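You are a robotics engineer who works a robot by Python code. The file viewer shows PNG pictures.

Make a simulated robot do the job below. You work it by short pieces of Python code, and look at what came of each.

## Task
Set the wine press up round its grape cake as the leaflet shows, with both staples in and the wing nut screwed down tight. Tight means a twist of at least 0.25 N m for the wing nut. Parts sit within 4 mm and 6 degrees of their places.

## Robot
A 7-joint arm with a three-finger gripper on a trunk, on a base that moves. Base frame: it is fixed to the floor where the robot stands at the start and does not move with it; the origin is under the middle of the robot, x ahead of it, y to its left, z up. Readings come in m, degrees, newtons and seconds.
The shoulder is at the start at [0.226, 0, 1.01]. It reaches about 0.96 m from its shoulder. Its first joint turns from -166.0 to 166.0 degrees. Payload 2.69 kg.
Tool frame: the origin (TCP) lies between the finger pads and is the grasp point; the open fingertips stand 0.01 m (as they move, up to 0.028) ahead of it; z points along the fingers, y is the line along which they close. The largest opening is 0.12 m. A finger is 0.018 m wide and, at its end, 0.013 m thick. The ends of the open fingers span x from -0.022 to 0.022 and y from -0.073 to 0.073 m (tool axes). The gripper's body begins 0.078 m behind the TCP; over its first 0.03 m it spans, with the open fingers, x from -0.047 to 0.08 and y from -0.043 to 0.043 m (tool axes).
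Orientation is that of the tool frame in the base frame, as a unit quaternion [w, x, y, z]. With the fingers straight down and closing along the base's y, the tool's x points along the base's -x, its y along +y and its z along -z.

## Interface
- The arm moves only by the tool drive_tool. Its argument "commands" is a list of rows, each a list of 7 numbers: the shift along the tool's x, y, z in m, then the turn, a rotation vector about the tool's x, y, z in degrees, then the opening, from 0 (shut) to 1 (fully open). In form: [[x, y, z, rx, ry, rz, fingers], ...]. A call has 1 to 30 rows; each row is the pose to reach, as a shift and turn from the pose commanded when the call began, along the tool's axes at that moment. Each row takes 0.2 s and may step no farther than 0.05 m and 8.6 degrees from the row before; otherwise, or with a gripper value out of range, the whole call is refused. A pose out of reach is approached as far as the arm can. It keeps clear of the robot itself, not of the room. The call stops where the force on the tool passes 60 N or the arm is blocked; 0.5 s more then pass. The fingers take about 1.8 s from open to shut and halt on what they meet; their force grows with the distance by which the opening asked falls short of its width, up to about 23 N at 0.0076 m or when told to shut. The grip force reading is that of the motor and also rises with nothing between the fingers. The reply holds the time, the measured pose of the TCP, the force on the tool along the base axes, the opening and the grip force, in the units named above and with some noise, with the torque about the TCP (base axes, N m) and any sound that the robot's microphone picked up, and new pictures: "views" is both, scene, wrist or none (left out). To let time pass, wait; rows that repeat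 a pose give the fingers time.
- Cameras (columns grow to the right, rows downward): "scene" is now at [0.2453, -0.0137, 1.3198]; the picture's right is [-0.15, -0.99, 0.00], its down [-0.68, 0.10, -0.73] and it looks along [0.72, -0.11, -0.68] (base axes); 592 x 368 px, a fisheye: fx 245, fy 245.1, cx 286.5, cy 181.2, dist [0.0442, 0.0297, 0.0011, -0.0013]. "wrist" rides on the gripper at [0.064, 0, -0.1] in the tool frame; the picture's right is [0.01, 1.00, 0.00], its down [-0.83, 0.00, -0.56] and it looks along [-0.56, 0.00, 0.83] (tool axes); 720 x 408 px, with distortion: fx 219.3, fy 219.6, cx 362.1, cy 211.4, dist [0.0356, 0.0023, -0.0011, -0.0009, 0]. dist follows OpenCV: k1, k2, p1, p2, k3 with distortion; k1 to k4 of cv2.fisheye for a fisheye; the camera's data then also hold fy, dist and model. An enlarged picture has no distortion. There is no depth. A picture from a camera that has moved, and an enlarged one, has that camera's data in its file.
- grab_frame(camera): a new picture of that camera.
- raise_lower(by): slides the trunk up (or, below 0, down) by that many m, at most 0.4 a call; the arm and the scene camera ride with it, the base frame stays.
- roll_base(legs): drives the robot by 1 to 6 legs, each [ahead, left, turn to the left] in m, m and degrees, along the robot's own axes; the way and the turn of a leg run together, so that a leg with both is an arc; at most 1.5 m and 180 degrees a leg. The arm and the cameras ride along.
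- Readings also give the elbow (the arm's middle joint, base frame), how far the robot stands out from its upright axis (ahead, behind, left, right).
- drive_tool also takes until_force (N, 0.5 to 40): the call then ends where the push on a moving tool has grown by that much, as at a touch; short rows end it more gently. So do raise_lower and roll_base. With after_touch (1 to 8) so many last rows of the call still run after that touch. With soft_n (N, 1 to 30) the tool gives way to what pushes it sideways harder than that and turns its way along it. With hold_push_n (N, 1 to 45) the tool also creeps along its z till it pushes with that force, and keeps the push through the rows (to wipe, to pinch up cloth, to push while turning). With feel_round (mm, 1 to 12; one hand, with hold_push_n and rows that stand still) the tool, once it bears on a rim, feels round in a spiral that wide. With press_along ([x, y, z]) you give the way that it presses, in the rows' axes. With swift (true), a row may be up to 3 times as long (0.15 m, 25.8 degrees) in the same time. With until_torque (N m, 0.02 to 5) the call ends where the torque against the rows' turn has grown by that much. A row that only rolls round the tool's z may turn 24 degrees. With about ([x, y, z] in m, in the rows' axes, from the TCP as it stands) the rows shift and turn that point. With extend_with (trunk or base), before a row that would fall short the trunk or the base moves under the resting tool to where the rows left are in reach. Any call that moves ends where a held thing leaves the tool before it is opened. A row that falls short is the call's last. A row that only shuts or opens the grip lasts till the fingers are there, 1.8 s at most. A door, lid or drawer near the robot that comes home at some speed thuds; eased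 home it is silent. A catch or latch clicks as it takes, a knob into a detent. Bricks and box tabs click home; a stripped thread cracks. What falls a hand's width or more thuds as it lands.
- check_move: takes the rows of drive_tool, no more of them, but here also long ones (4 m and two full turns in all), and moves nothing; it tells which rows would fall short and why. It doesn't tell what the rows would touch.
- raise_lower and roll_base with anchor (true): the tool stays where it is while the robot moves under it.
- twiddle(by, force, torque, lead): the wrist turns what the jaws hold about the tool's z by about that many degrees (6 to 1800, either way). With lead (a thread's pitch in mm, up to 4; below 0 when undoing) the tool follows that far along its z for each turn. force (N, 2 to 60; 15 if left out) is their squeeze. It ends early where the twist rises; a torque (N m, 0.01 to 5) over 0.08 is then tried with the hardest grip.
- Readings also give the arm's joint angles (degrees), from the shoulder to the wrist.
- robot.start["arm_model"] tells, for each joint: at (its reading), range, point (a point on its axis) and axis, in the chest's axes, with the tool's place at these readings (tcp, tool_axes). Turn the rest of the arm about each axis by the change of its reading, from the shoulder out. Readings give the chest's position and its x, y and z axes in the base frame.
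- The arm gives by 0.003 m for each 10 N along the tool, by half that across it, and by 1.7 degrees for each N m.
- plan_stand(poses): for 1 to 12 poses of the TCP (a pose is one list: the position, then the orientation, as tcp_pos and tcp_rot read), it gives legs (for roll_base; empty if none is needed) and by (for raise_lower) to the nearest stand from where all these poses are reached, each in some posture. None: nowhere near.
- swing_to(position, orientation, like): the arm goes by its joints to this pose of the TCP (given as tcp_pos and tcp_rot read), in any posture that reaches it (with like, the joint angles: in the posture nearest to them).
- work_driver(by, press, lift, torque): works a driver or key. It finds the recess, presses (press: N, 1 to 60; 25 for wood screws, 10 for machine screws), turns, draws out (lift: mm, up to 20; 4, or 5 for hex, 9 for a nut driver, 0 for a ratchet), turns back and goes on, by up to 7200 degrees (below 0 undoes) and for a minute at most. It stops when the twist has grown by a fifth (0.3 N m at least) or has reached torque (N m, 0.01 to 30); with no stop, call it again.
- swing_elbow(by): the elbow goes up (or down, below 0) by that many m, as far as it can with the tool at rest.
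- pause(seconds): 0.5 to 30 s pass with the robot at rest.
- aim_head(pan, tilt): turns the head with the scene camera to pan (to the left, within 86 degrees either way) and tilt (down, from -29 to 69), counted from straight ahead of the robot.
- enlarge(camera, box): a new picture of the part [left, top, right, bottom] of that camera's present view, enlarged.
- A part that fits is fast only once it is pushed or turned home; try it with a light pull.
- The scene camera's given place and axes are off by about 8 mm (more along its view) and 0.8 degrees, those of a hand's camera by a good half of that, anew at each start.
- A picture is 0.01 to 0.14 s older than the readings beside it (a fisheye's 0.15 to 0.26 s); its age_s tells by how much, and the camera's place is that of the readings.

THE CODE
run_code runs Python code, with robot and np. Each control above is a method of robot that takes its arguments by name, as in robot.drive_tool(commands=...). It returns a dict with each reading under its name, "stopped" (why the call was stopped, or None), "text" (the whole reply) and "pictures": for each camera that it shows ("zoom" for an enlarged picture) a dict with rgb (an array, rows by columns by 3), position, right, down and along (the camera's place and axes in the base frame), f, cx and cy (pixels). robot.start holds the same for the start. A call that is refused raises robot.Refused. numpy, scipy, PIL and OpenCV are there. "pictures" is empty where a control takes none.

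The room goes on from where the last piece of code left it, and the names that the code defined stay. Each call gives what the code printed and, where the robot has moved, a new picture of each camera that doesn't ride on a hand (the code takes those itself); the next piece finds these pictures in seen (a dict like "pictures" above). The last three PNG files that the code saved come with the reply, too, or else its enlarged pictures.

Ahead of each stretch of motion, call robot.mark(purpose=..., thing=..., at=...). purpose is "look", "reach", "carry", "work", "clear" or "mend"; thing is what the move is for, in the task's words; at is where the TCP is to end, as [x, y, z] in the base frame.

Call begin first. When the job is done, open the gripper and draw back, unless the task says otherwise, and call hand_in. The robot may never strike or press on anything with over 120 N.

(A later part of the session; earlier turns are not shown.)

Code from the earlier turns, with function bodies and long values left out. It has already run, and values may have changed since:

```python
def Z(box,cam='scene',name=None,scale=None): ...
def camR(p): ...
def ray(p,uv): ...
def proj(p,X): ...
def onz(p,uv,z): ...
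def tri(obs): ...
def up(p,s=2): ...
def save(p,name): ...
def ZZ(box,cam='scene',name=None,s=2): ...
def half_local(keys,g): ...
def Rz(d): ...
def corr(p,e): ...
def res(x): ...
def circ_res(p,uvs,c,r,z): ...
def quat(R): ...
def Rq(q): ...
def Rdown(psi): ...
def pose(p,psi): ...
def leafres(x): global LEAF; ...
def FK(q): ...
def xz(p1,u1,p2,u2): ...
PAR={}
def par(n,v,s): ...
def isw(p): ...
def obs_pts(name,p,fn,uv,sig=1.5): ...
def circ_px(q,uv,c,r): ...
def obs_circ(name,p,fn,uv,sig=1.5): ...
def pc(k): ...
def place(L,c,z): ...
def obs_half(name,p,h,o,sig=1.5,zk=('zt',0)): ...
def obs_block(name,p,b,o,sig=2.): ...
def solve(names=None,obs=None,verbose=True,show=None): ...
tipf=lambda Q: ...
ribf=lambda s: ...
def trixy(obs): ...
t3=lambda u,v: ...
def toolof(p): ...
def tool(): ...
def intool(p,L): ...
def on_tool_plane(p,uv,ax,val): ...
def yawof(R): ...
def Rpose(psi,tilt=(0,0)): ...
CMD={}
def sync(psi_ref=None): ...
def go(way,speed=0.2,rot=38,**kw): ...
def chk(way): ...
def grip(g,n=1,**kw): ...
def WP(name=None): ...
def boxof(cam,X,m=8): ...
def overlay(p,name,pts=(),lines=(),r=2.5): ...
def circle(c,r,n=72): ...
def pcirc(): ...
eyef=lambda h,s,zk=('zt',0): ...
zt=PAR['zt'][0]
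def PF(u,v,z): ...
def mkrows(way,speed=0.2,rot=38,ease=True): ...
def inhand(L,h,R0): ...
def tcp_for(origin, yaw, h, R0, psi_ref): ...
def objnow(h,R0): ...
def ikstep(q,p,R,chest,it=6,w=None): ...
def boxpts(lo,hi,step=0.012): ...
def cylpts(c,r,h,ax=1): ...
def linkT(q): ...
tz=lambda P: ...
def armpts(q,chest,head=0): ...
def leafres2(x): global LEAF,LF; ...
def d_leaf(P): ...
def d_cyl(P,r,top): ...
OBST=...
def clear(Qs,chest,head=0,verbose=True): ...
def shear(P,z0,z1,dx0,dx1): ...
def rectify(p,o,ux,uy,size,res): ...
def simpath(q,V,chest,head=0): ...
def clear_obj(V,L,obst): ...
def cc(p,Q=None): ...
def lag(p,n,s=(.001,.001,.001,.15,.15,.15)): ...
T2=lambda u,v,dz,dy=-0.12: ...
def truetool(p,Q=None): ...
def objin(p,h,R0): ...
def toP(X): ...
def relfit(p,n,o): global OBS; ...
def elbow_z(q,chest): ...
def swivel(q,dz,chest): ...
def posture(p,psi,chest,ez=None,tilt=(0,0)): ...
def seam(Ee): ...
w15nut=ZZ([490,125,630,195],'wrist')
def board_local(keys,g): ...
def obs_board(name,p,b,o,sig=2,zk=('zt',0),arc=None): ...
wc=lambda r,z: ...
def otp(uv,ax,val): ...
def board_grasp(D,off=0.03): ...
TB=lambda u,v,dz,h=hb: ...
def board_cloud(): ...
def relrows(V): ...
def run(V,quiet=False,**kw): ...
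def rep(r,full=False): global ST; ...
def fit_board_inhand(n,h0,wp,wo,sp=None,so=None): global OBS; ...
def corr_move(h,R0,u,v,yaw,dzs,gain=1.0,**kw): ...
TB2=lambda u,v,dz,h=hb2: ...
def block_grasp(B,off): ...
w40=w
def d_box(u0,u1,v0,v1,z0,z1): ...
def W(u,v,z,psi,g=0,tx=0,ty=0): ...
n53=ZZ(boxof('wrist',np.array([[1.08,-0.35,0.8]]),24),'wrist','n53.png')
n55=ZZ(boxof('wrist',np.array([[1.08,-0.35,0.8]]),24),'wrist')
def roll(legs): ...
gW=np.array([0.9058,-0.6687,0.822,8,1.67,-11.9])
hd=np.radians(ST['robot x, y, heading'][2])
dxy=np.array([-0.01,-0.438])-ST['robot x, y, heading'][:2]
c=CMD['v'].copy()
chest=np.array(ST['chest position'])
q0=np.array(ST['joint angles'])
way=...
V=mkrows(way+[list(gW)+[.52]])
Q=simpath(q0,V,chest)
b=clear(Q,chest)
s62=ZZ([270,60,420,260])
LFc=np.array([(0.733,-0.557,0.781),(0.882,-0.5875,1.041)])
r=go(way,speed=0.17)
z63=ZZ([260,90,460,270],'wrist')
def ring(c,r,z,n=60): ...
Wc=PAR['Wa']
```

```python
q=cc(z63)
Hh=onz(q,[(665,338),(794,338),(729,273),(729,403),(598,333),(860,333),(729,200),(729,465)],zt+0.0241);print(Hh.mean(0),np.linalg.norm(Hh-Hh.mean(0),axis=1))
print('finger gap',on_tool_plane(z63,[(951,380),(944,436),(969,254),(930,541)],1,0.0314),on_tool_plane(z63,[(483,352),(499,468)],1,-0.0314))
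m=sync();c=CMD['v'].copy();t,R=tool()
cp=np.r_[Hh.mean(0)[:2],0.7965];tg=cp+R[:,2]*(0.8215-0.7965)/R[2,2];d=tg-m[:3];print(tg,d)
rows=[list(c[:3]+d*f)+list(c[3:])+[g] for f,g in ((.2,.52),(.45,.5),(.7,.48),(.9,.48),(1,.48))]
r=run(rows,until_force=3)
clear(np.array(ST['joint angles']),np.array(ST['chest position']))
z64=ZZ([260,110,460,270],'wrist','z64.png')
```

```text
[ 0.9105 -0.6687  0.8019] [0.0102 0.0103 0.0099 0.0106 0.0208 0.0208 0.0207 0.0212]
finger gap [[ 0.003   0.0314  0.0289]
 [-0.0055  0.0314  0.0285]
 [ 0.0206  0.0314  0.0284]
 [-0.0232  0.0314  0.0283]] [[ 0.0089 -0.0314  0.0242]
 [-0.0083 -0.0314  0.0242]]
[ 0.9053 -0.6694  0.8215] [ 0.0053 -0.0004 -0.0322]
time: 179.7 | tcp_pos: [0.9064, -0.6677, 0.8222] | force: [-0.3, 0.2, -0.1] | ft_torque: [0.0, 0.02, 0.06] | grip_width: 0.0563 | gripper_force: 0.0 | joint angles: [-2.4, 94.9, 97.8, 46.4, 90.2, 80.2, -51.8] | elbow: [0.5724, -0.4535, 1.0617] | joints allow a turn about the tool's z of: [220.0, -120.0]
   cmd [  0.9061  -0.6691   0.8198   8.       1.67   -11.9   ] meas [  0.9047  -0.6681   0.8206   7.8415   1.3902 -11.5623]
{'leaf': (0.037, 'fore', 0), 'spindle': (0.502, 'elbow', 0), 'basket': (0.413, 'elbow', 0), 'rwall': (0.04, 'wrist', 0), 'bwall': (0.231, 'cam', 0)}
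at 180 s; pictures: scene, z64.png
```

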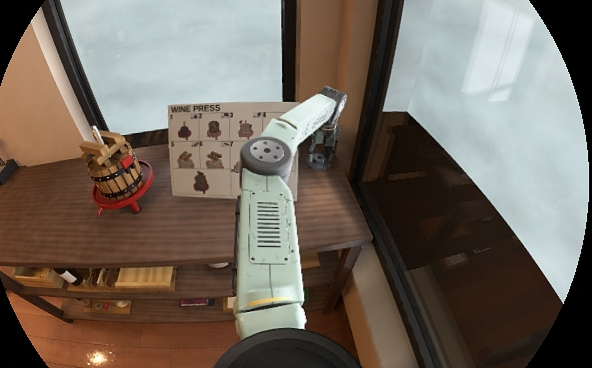

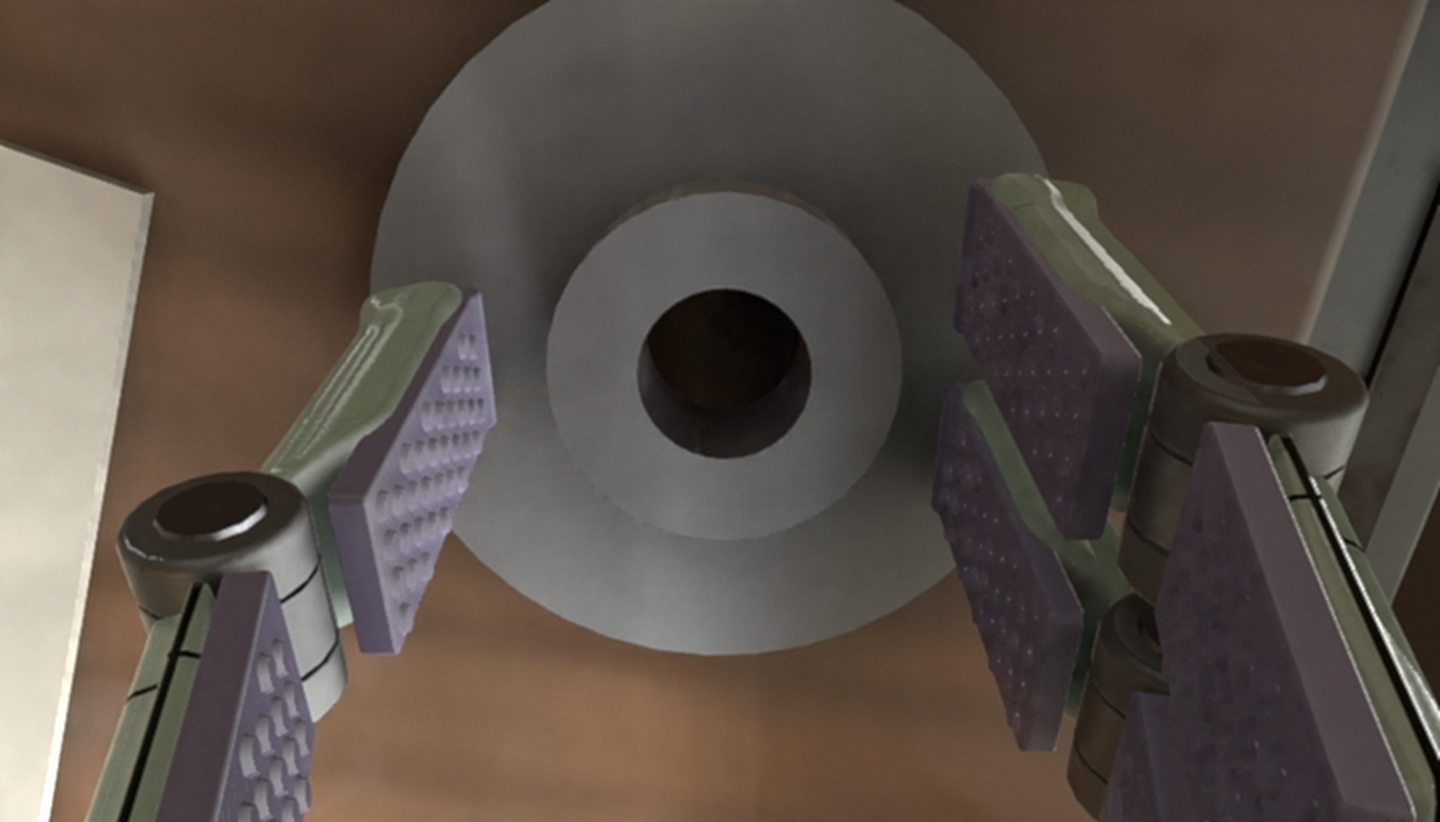

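```python
def fit_washer(p,hole,hub,disc,x0):
    # returns hub-top centre and up-axis in tool frame
    t,R=toolof(p);q=cc(p);o=R.T@(q['position']-t)
    def res(x):
        n=np.array([x[3],x[4],-1.]);n/=np.linalg.norm(n);out=[]
        for uv,rr,dz in ((hole,0.0103,0),(hub,0.0209,0),(disc,0.0458,-0.0159)):
            if not len(uv): continue
            cen=x[:3]+n*dz;d=np.atleast_2d(ray(q,uv))@R;P=o+d*(((cen-o)@n)/(d@n))[:,None];out+=list(np.linalg.norm(P-cen,axis=1)-rr)
        return np.array(out)*1000
    from scipy.optimize import least_squares
    s=least_squares(res,x0,x_scale=[.001,.001,.001,.02,.02]);print(np.round(s.x[:3],4),np.round(np.degrees(np.arctan(s.x[3:])),1),np.round(s.fun,2));return s.x
xw=fit_washer(z64,[(638,373),(812,373),(725,289),(725,459)],[(546,366),(903,366),(725,191),(725,540)],[(371,280),(725,656),(518,20),(930,22),(1046,178),(952,572),(455,533)],[0,0,0.02,.2,0])
r=grip(0)
z65=ZZ([260,110,460,270],'wrist','z65.png')
```

```text
[0.0003 0.0001 0.0204] [12.1  0.2] [-0.08 -0.01 -0.12  0.02  0.1   0.12  0.11  0.04 -0.02 -0.    0.12  0.18 -0.4   0.12 -0.15]
time: 180.9 | tcp_pos: [0.9069, -0.6679, 0.8224] | force: [-0.8, 0.2, 0.8] | mean force: [0.53, -0.11, 0.18] | ft_torque: [0.23, 0.01, 0.02] | grip_width: 0.041 | gripper_force: 23.5 | joint angles: [-2.2, 94.9, 97.8, 45.9, 90.1, 80.3, -51.5] | elbow: [0.5721, -0.4533, 1.0592] | joints allow a turn about the tool's z of: [220.0, -120.0]
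   cmd [  0.9061  -0.6691   0.8198   8.       1.67   -11.9   ] meas [  0.9059  -0.6695   0.8218   7.7959   1.304  -11.6084]
at 181 s; pictures: scene, z65.png
```

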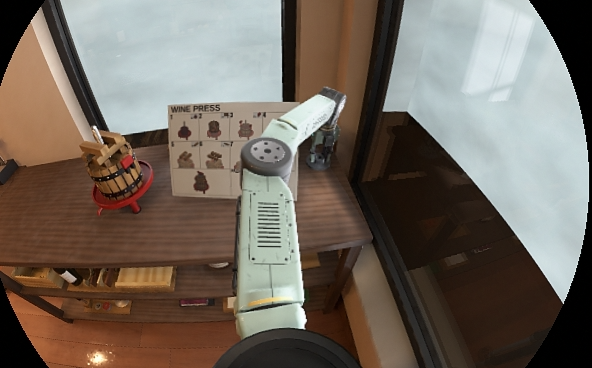

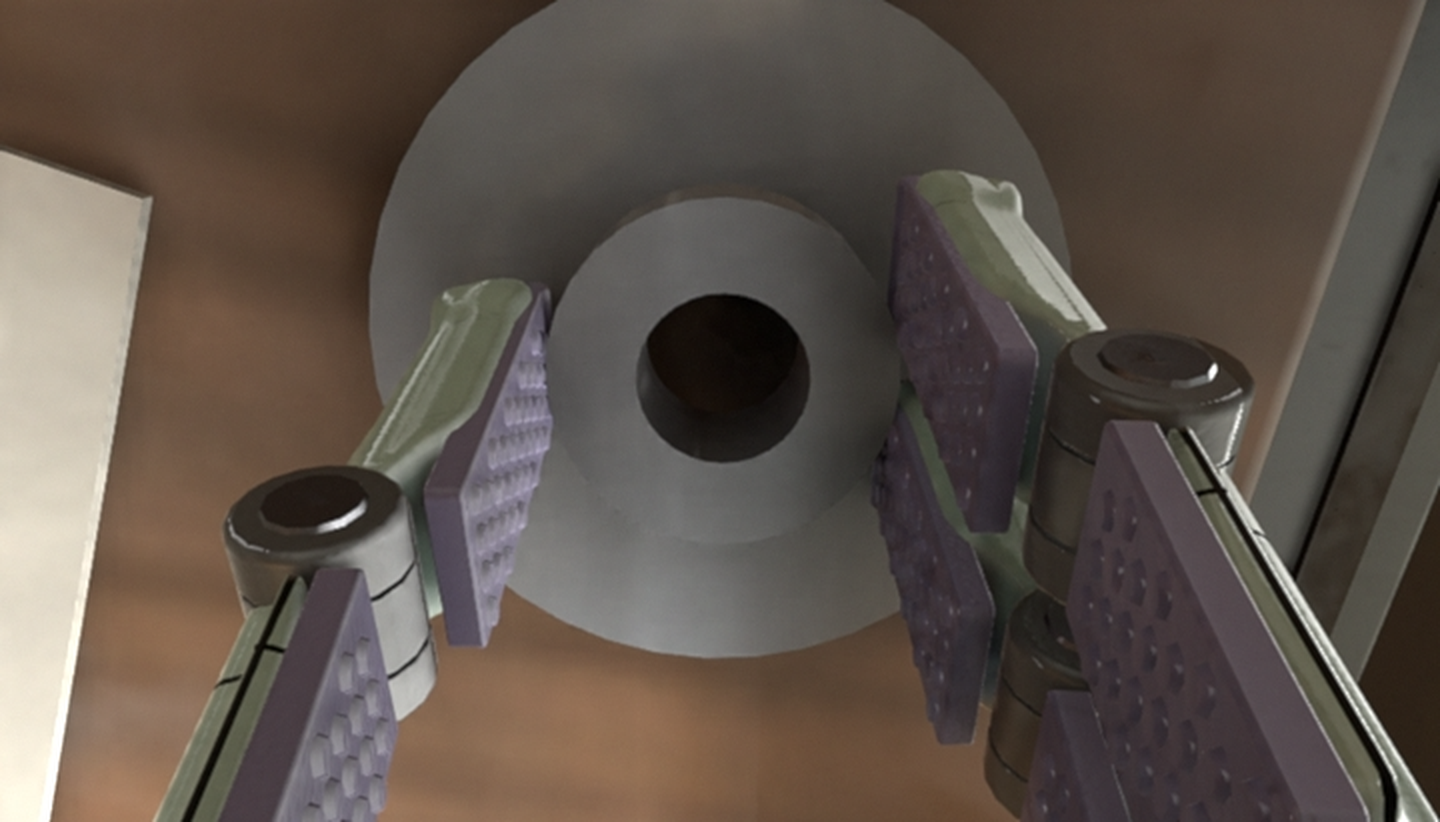

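```python
robot.mark(purpose='carry',thing='washer',at=[0.8445,0.0386,1.0655])
c=CMD['v'].copy()
r=go([[c[0]-0.006,c[1],c[2]+0.015,8,1.67,-11.9,0],[0.87,-0.671,0.85,8,1.67,-11.9,0]],speed=0.1)
z66=ZZ([260,110,460,270],'wrist','z66.png')
```

```text
time: 182.2 | tcp_pos: [0.8696, -0.6713, 0.853] | force: [-0.2, 0.3, -4.7] | ft_torque: [0.01, 0.02, 0.03] | grip_width: 0.041 | gripper_force: 22.4 | joint angles: [-8.4, 98.6, 96.5, 60.4, 89.1, 82.2, -59.6] | elbow: [0.5676, -0.4167, 1.0844] | joints allow a turn about the tool's z of: [230.0, -110.0]
   cmd [  0.87   -0.671   0.85    8.      1.67  -11.9  ] meas [  0.87    -0.6696   0.8518   7.7995   1.0397 -11.5665]
at 182 s; pictures: scene, z66.png
```

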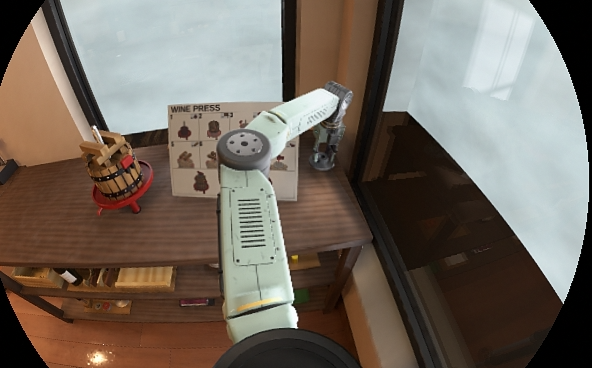

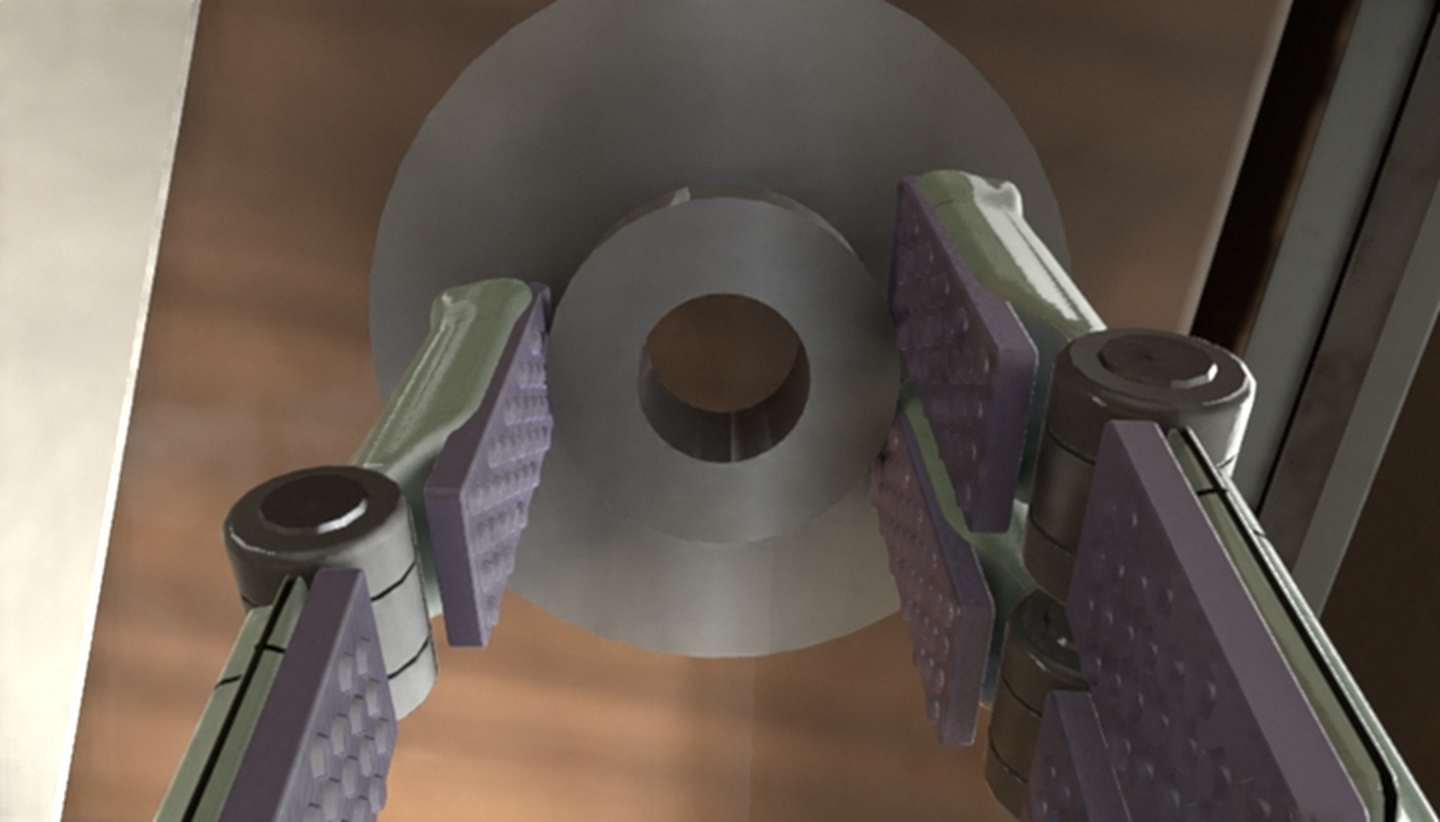

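```python
xw=fit_washer(z66,[(637,377),(811,377),(724,293),(724,463)],[(724,196),(724,544),(856,254),(594,252)],[(369,290),(722,658),(521,20),(924,22),(1069,250),(900,607),(507,584)],[0,0,0.02,.2,0])
nW=np.array([xw[3],xw[4],-1]);nW/=np.linalg.norm(nW);e1=np.cross([0,1,0],nW);e1/=np.linalg.norm(e1);e2=np.cross(nW,e1)
Wpts=np.array([xw[:3]-nW*0.0241+0.046*(np.cos(a)*e1+np.sin(a)*e2) for a in np.linspace(0,6.28,24)])
chest=np.array(ST['chest position']);q0=np.array(ST['joint angles'])
way=[[0.78,-0.668,0.895,8,1.67,-11.9,0],[0.665,-0.60,0.99,8,1.67,-11.9,0],[0.61,-0.42,1.09,8,1.67,-11.9,0],[0.572,-0.185,1.13,8,1.67,-11.9,0]]
V=mkrows(way,speed=0.18);Q=simpath(q0,V,chest);print(np.round(Q[-1]));b=clear(Q,chest);clear_obj(V,Wpts,OBST);r=chk(way)
assert 'every row' in r['text'] and b['leaf'][0]>0.03
r=run(V)
assert not r['stopped'] and sync()[2]>1.124
hd=np.radians(ST['robot x, y, heading'][2]);dxy=np.array([0.215,-0.25])-ST['robot x, y, heading'][:2]
r=roll([[float(dxy[0]*np.cos(hd)+dxy[1]*np.sin(hd)),float(-dxy[0]*np.sin(hd)+dxy[1]*np.cos(hd)),0]])
z67=ZZ([200,0,480,270],'wrist');overlay(z67,'z67.png',[],[ring(PAR['P'],0.006,1.071)])
```

```text
[-0.0001 -0.      0.02  ] [11.4  0.3] [-0.05 -0.06 -0.03  0.02  0.1   0.11  0.01  0.   -0.01  0.22  0.03 -0.01  0.01 -0.18 -0.15]
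[-94. 112.  57. 100.  65. 105. -26.]
{'leaf': (0.043, 'body', 0), 'spindle': (0.308, 'fing', 22), 'basket': (0.251, 'fing', 22), 'rwall': (0.046, 'wrist', 0), 'bwall': (0.28, 'cam', 0)}
{'leaf': (0.0478, 3), 'spindle': (0.2982, 21), 'basket': (0.2351, 21), 'rwall': (0.059, 0), 'bwall': (0.2956, 0)}
21 every row is in reach
time: 187.3 | tcp_pos: [0.5722, -0.1809, 1.1277] | force: [0.9, -0.2, -4.0] | ft_torque: [-0.01, 0.01, 0.0] | grip_width: 0.041 | gripper_force: 22.6 | joint angles: [-92.5, 110.4, 55.9, 99.9, 66.0, 106.7, -26.3] | elbow: [0.2217, -0.105, 1.1808] | joints allow a turn about the tool's z of: [200.0, -10.0]
   cmd [  0.572  -0.185   1.13    8.      1.67  -11.9  ] meas [  0.5726  -0.1825   1.1293   7.9146   1.0638 -11.4841]
time: 190.0 | tcp_pos: [0.8052, 0.0124, 1.1276] | force: [0.4, -0.5, -4.8] | ft_torque: [0.02, 0.04, -0.03] | grip_width: 0.041 | gripper_force: 22.3 | joint angles: [-92.6, 110.3, 55.7, 100.2, 66.3, 106.4, -26.4] | elbow: [0.4505, 0.0878, 1.175]
[0.2177, -0.2462, 0.7] [  0.8035   0.0085   1.1286   8.0066   1.67   -11.9   ] [  0.8041   0.011    1.1278   7.9212   1.2197 -11.7756]
at 190 s; pictures: scene, z67.png
```

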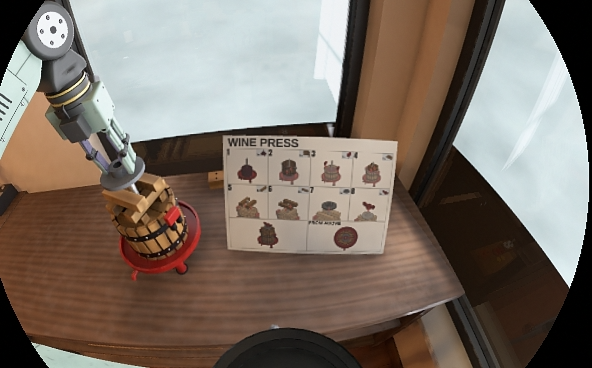

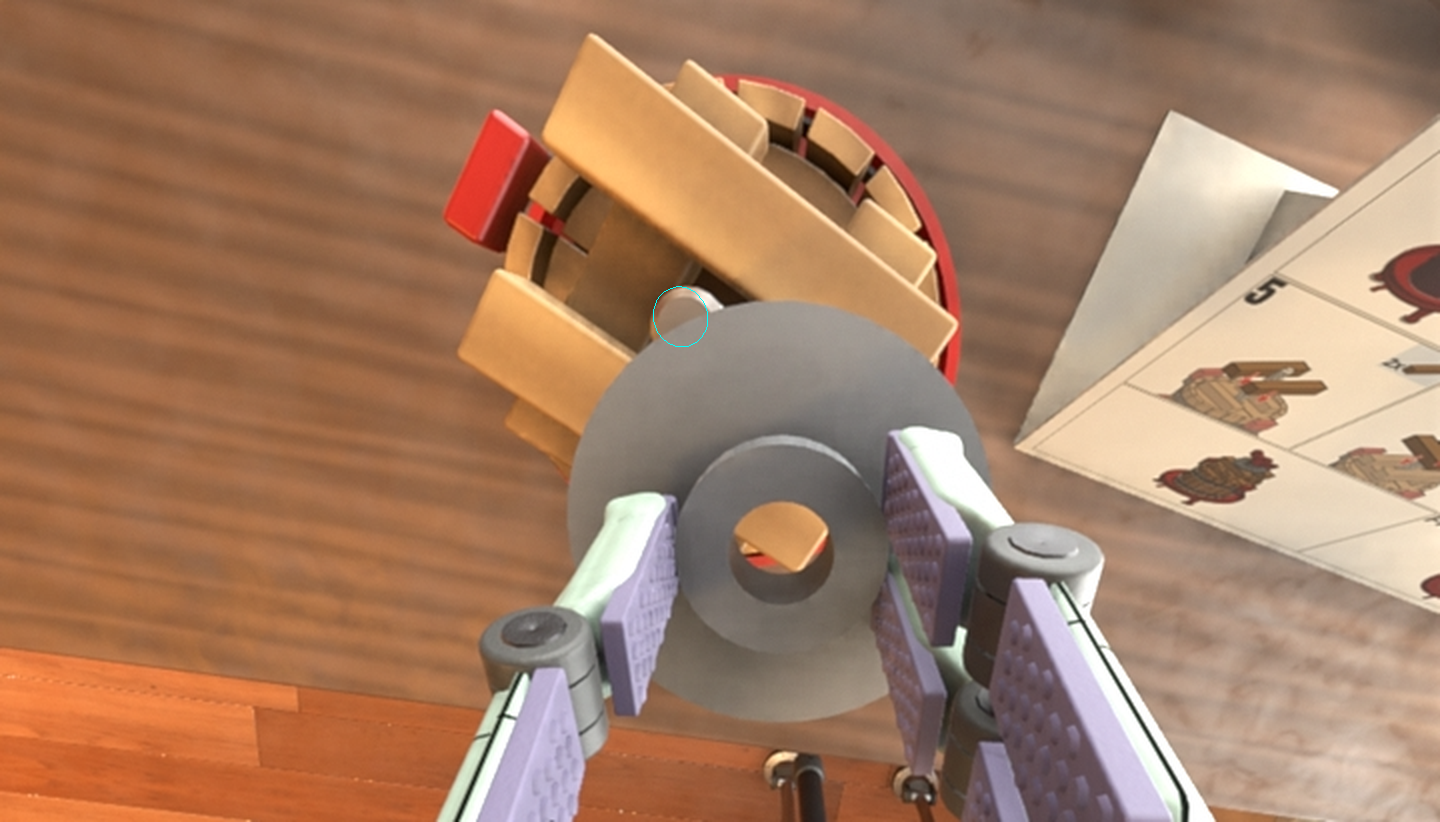

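```python
q=cc(z67)
tp=onz(q,(680,324),1.071);print(tp,toP(tp))
print(toP(onz(q,[(590,32),(541,138),(959,324),(499,268),(457,353)],1.0214)))
xw=fit_washer(z67,[(728,553),(834,553),(781,501),(781,604)],[(781,443),(781,654)],[(567,502),(781,301),(779,722),(990,475),(650,345),(927,358)],xw)
nW=np.array([xw[3],xw[4],-1]);nW/=np.linalg.norm(nW)
def wbot():
    t,R=tool();return t+R@(xw[:3]-nW*0.0241),np.degrees((R@nW)[:2])
wb,tl=wbot();print(wb,tl)
d=np.r_[np.ravel(tp)[:2],1.0762]-wb;c=CMD['v'].copy()
r=go([[c[0]+d[0]*.85,c[1]+d[1]*.85,c[2]+d[2]*.4,c[3],c[4],c[5],0],[c[0]+d[0],c[1]+d[1],c[2]+d[2],c[3],c[4],c[5],0]],speed=0.07)
print(wbot())
z68=ZZ([310,145,410,220],'wrist');wb,_=wbot()
overlay(z68,'z68.png',[],[ring(wb,0.0056,1.071),ring(wb,0.0103,wb[2])])
s68=ZZ(boxof('scene',np.array([PF(u,v,z) for u in (-.05,.05) for v in (-.05,.05) for z in (1.02,1.1)]),2),'scene','s68.png')
```

```text
[0.8473 0.0392 1.071 ] [[-0.0012 -0.0006  1.071 ]]
[[ 0.0428  0.058   1.0214]
 [ 0.0159  0.0585  1.0214]
 [ 0.0417 -0.0612  1.0214]
 [-0.0178  0.0549  1.0214]
 [-0.0445  0.0557  1.0214]]
[-0.0001 -0.0002  0.0204] [11.7 -0.1] [ 0.05  0.02  0.07 -0.08  0.09  0.22  0.09 -0.12 -0.11  0.01 -0.11  0.07]
[0.8081 0.0114 1.0838] [-0.1499  0.4479]
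time: 191.5 | tcp_pos: [0.8435, 0.0417, 1.1194] | force: [0.0, -0.2, -5.2] | ft_torque: [0.02, 0.05, -0.02] | grip_width: 0.041 | gripper_force: 22.4 | joint angles: [-87.8, 110.4, 60.4, 92.4, 70.3, 105.4, -21.5] | elbow: [0.4804, 0.0854, 1.1781] | joints allow a turn about the tool's z of: [190.0, -20.0]
   cmd [  0.8427   0.0363   1.121    8.0066   1.67   -11.9   ] meas [  0.8435   0.0401   1.1203   7.969    1.2631 -11.8421]
(array([0.8476, 0.0406, 1.0762]), array([-0.2178,  0.4145]))
at 192 s; pictures: scene, z68.png, s68.png
```

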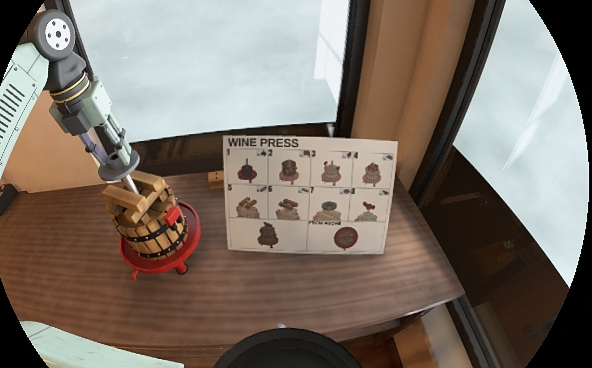

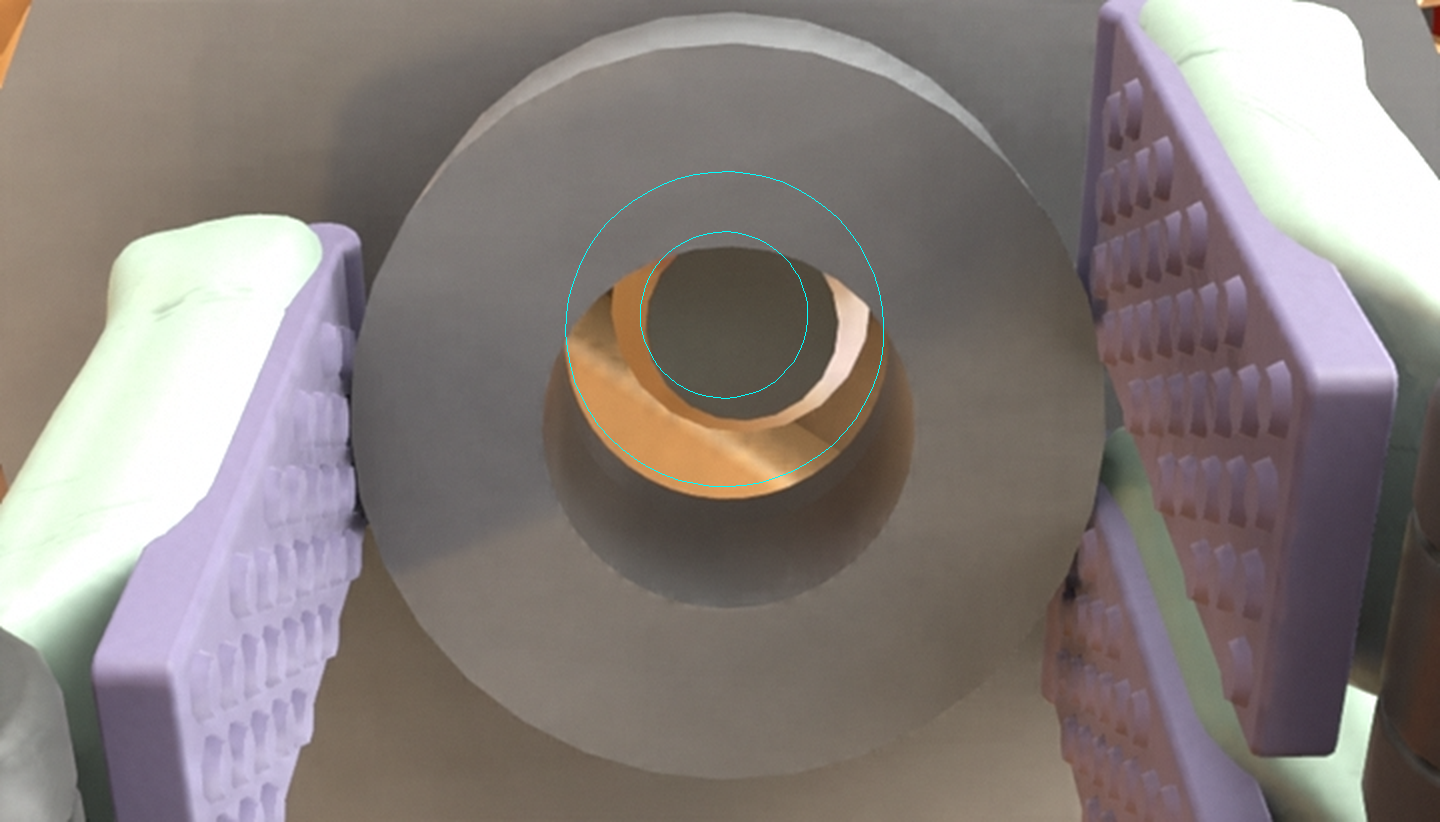

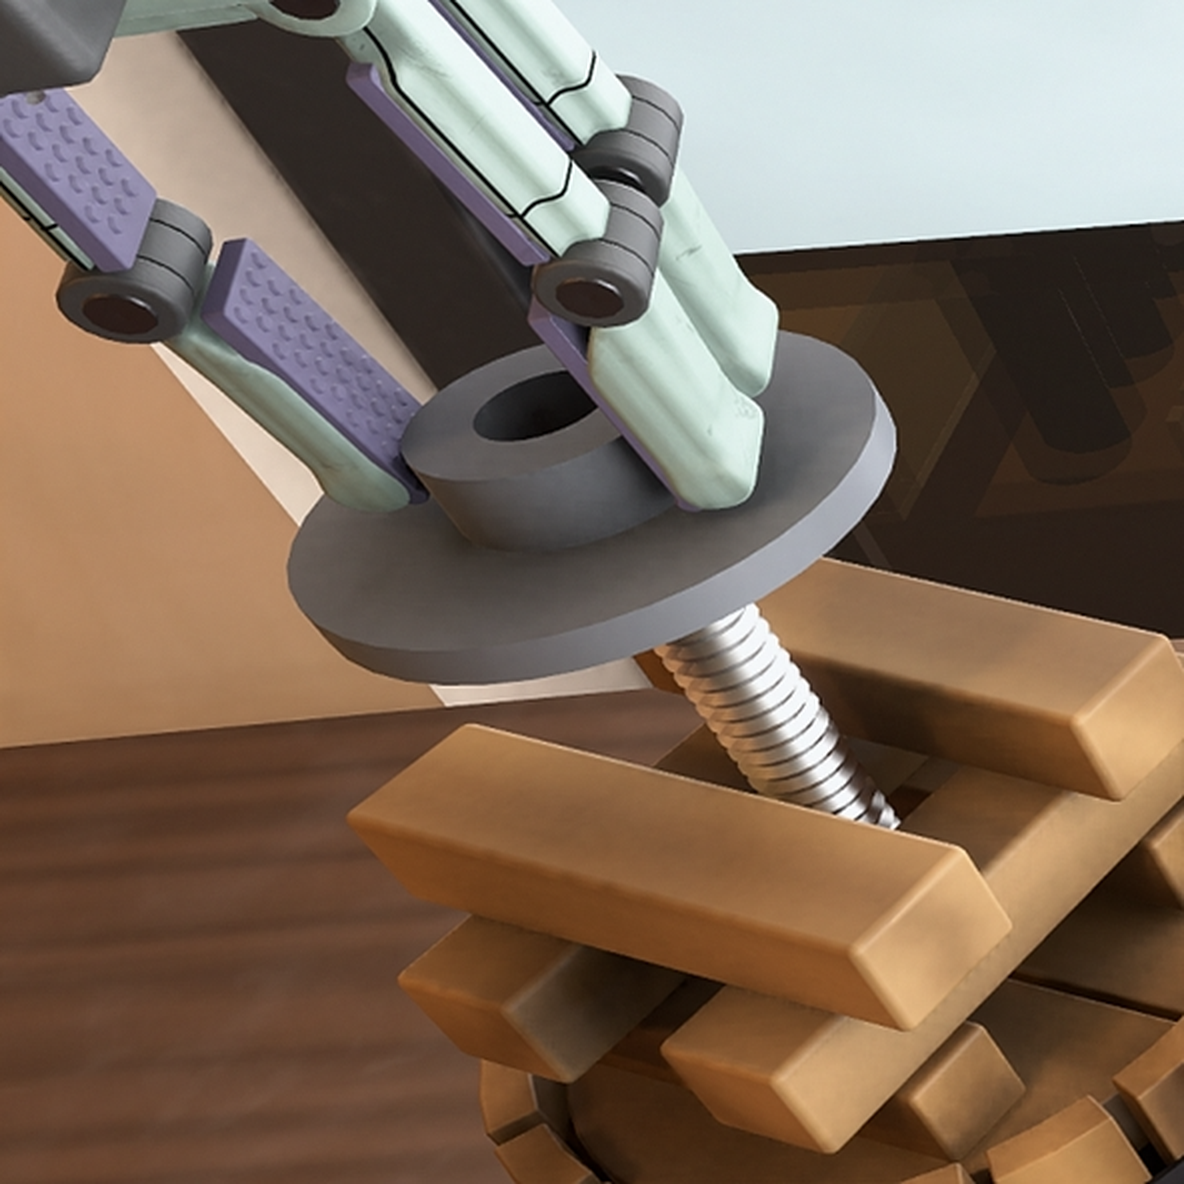

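```python
c=CMD['v'].copy()
dz=[-0.003,-0.007,-0.012,-0.017,-0.022,-0.027,-0.032,-0.037,-0.042,-0.047,-0.051,-0.0535,-0.0555,-0.057,-0.0585,-0.06]
rows=[[c[0]+0.0001,c[1]-0.0011*min(1,(i+1)/2),c[2]+z,c[3],c[4]-0.3*min(1,(i+1)/2),c[5],0] for i,z in enumerate(dz)]
r=run(rows,until_force=5)
print(wbot())
z69=ZZ([250,100,470,260],'wrist','z69.png')
s69=ZZ(boxof('scene',np.array([PF(u,v,z) for u in (-.05,.05) for v in (-.05,.05) for z in (1.0,1.08)]),2),'scene','s69.png')
```

```text
time: 194.8 | tcp_pos: [0.8448, 0.0398, 1.0688] | force: [-0.2, -0.2, -3.8] | ft_torque: [0.04, 0.04, 0.04] | grip_width: 0.041 | gripper_force: 22.1 | joint angles: [-89.5, 106.0, 63.5, 98.7, 72.9, 101.4, -23.4] | elbow: [0.4717, 0.0963, 1.1499] | joints allow a turn about the tool's z of: [190.0, -60.0] | stopped in row 14: the force on the tool changed by as much as was asked; the commanded pose now lies on the row's line, as far along as the tool got
   cmd [  0.8428   0.0352   1.0676   8.0066   1.37   -11.9   ] meas [  0.8452   0.0392   1.0675   7.9906   0.9436 -11.688 ]
(array([0.8492, 0.0394, 1.0235]), array([-0.0639,  0.7362]))
at 195 s; pictures: scene, z69.png, s69.png
```

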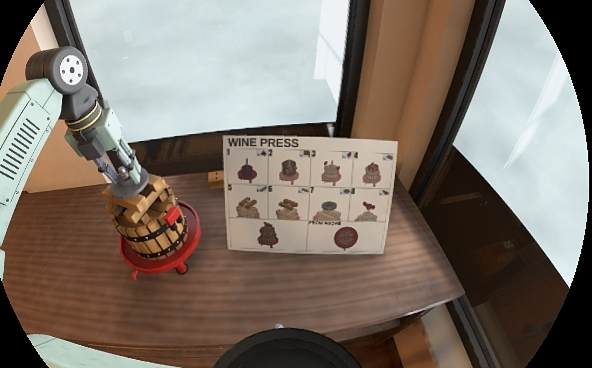

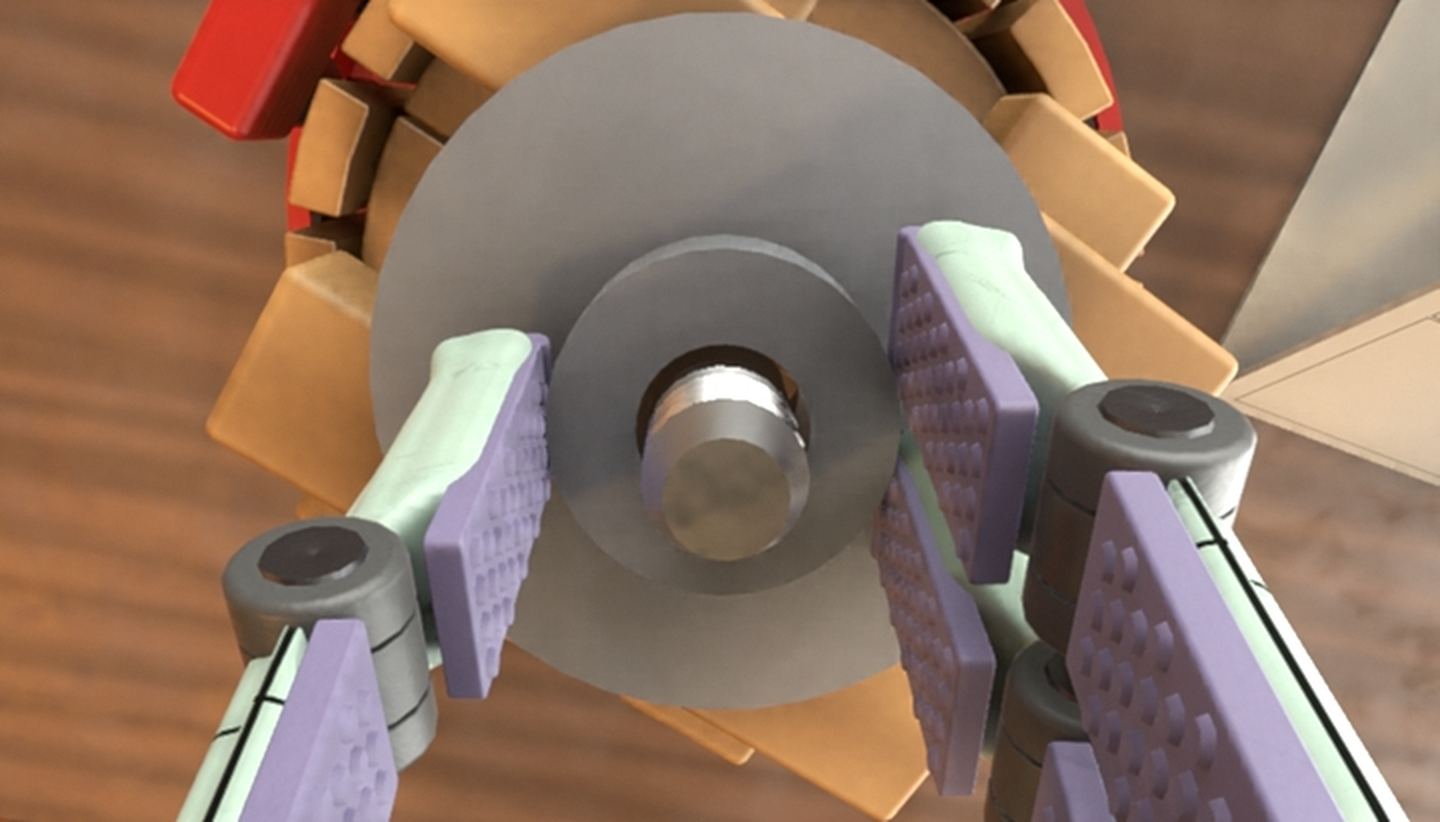

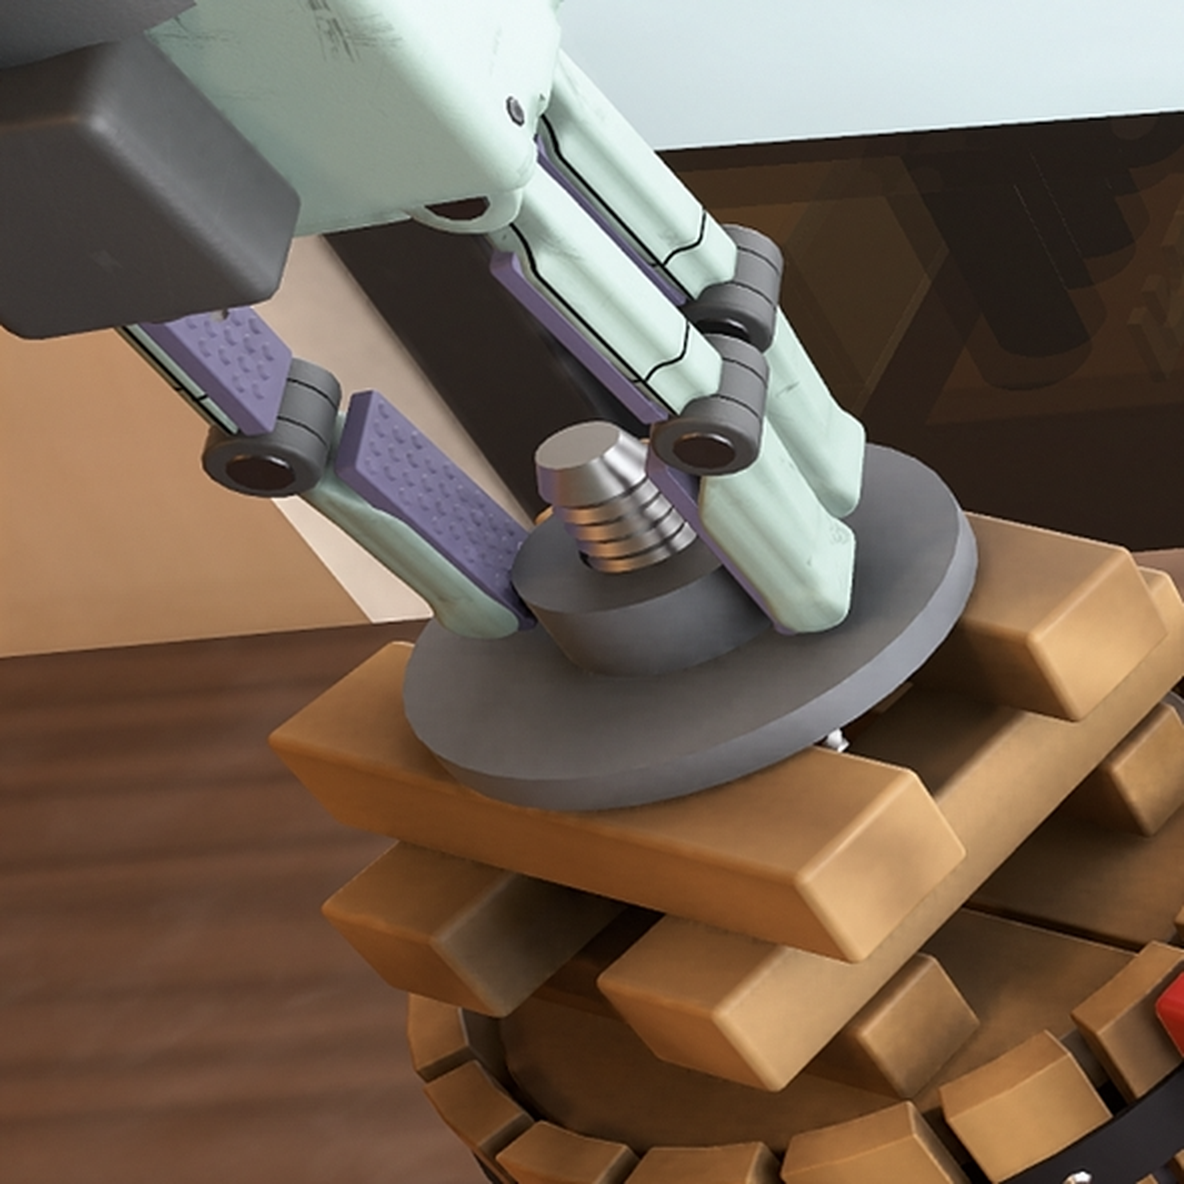

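```python
save(n55,'n55.png');save(w15nut,'n15.png');print(n55['position'],w15nut['position'],n53['position'])
```

```text
[0.9161 0.0308 1.2302] [ 1.1561 -0.1649  1.0044] [0.8895 0.0546 1.1375]
at 195 s; pictures: n55.png, n15.png
```

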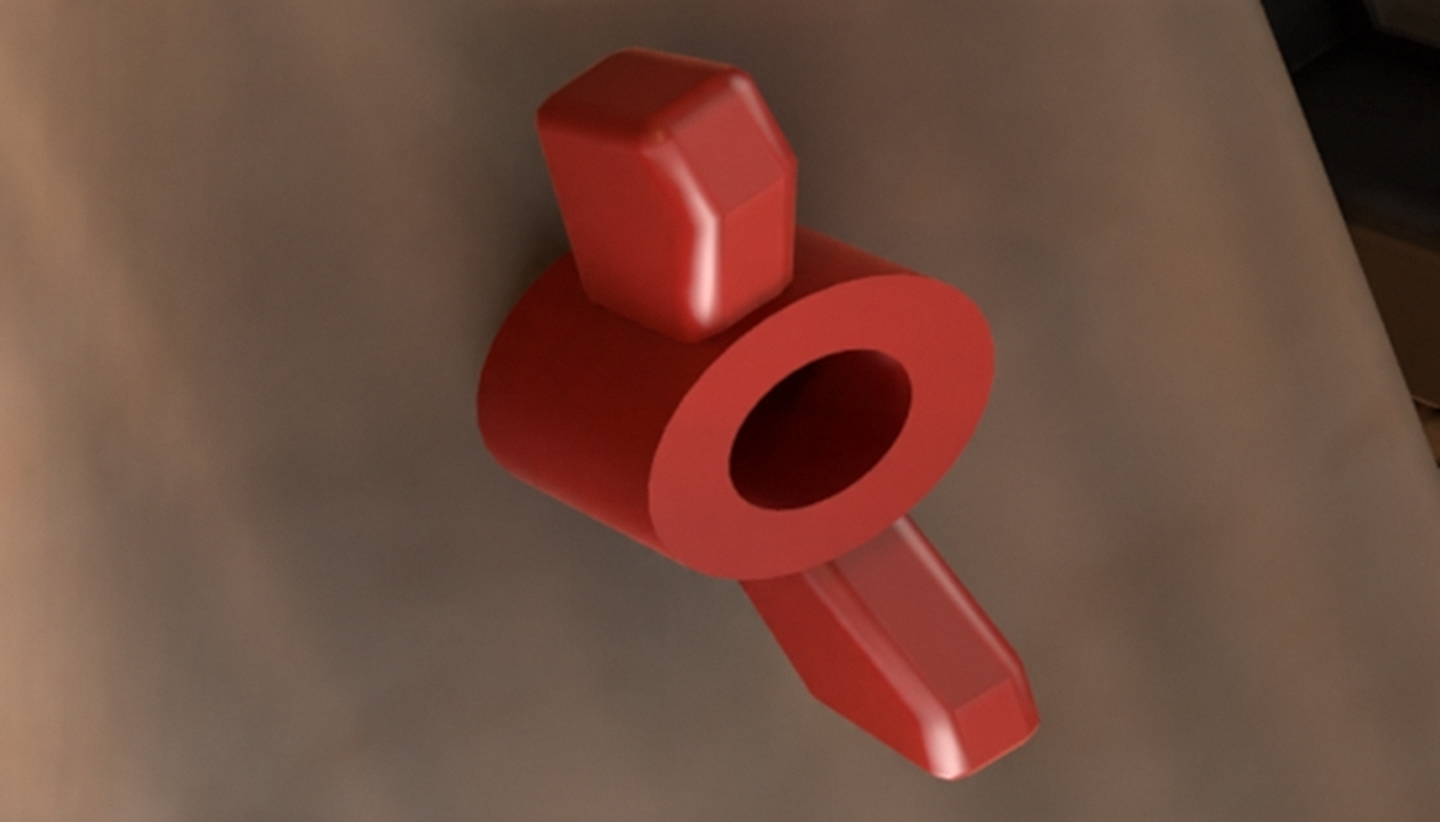

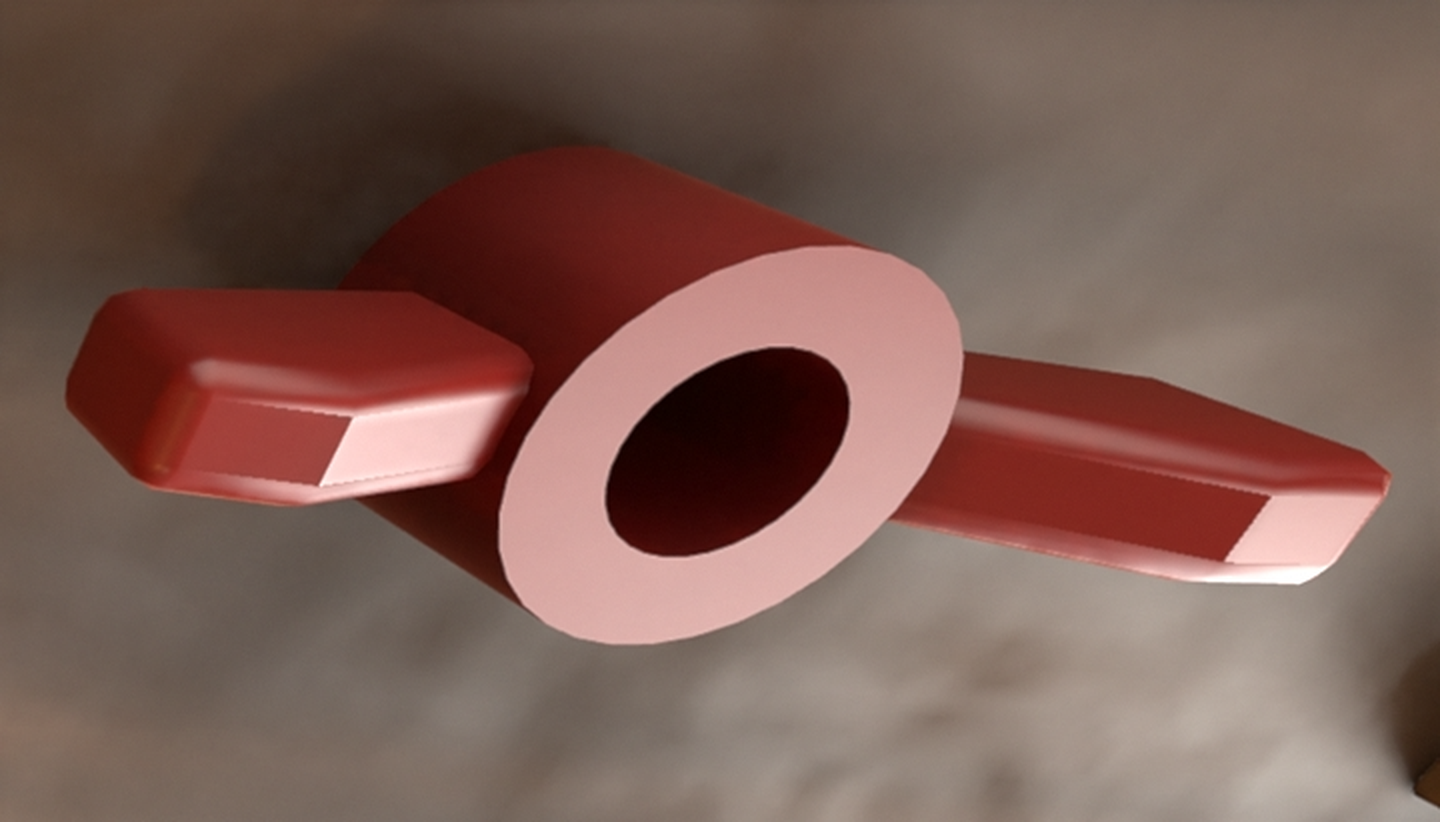

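```python
A_,B_,C_=cc(n53),cc(n55),cc(w15nut)
hub=tri([(A_,(819,478)),(B_,(821,430)),(C_,(728,451))]);print(hub)
k1=tri([(A_,(866,262)),(B_,(752,196)),(C_,(337,451))]);print(k1)
k2=tri([(A_,(861,762)),(B_,(982,696)),(C_,(1247,528))]);print(k2)
hub=np.array(hub[0] if isinstance(hub,tuple) else hub);k1=np.array(k1[0] if isinstance(k1,tuple) else k1);k2=np.array(k2[0] if isinstance(k2,tuple) else k2)
print(np.degrees(np.arctan2(*(k1-k2)[1::-1])),np.linalg.norm(k1-k2))
X=onz(C_,[(499,530),(963,350),(830,246),(630,645)],hub[2]);h0=onz(C_,(728,451),hub[2]);print(np.linalg.norm(X-h0,axis=1))
X=onz(C_,[(605,495),(850,405),(780,347),(675,556)],hub[2]);print(np.linalg.norm(X-h0,axis=1))
for H in (0.026,0.028,0.03,0.032):
    X=onz(C_,[(585,147),(440,191),(343,286)],hub[2]-H);print(H,np.linalg.norm((X-h0)[:,:2],axis=1))
```

```text
(array([ 1.085 , -0.3551,  0.8067]), [0.0016027258054870173, 0.0006736408855448503, 0.0010240608253124328])
(array([ 1.0856, -0.3148,  0.8145]), [0.0014490381154810177, 0.0006721022350048891, 0.0008708588119859246])
(array([ 1.0839, -0.3956,  0.8145]), [0.0014967507826882122, 0.0005310114204149704, 0.0009941409090577131])
88.77519900027765 0.08079251709881416
[0.0182 0.0179 0.0177 0.0184]
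[0.0097 0.0094 0.0092 0.0098]
0.026 [0.019  0.0207 0.0208]
0.028 [0.0182 0.0193 0.0192]
0.03 [0.0176 0.0178 0.0177]
0.032 [0.0172 0.0164 0.0161]
at 195 s; pictures: none, as the robot has not moved
```

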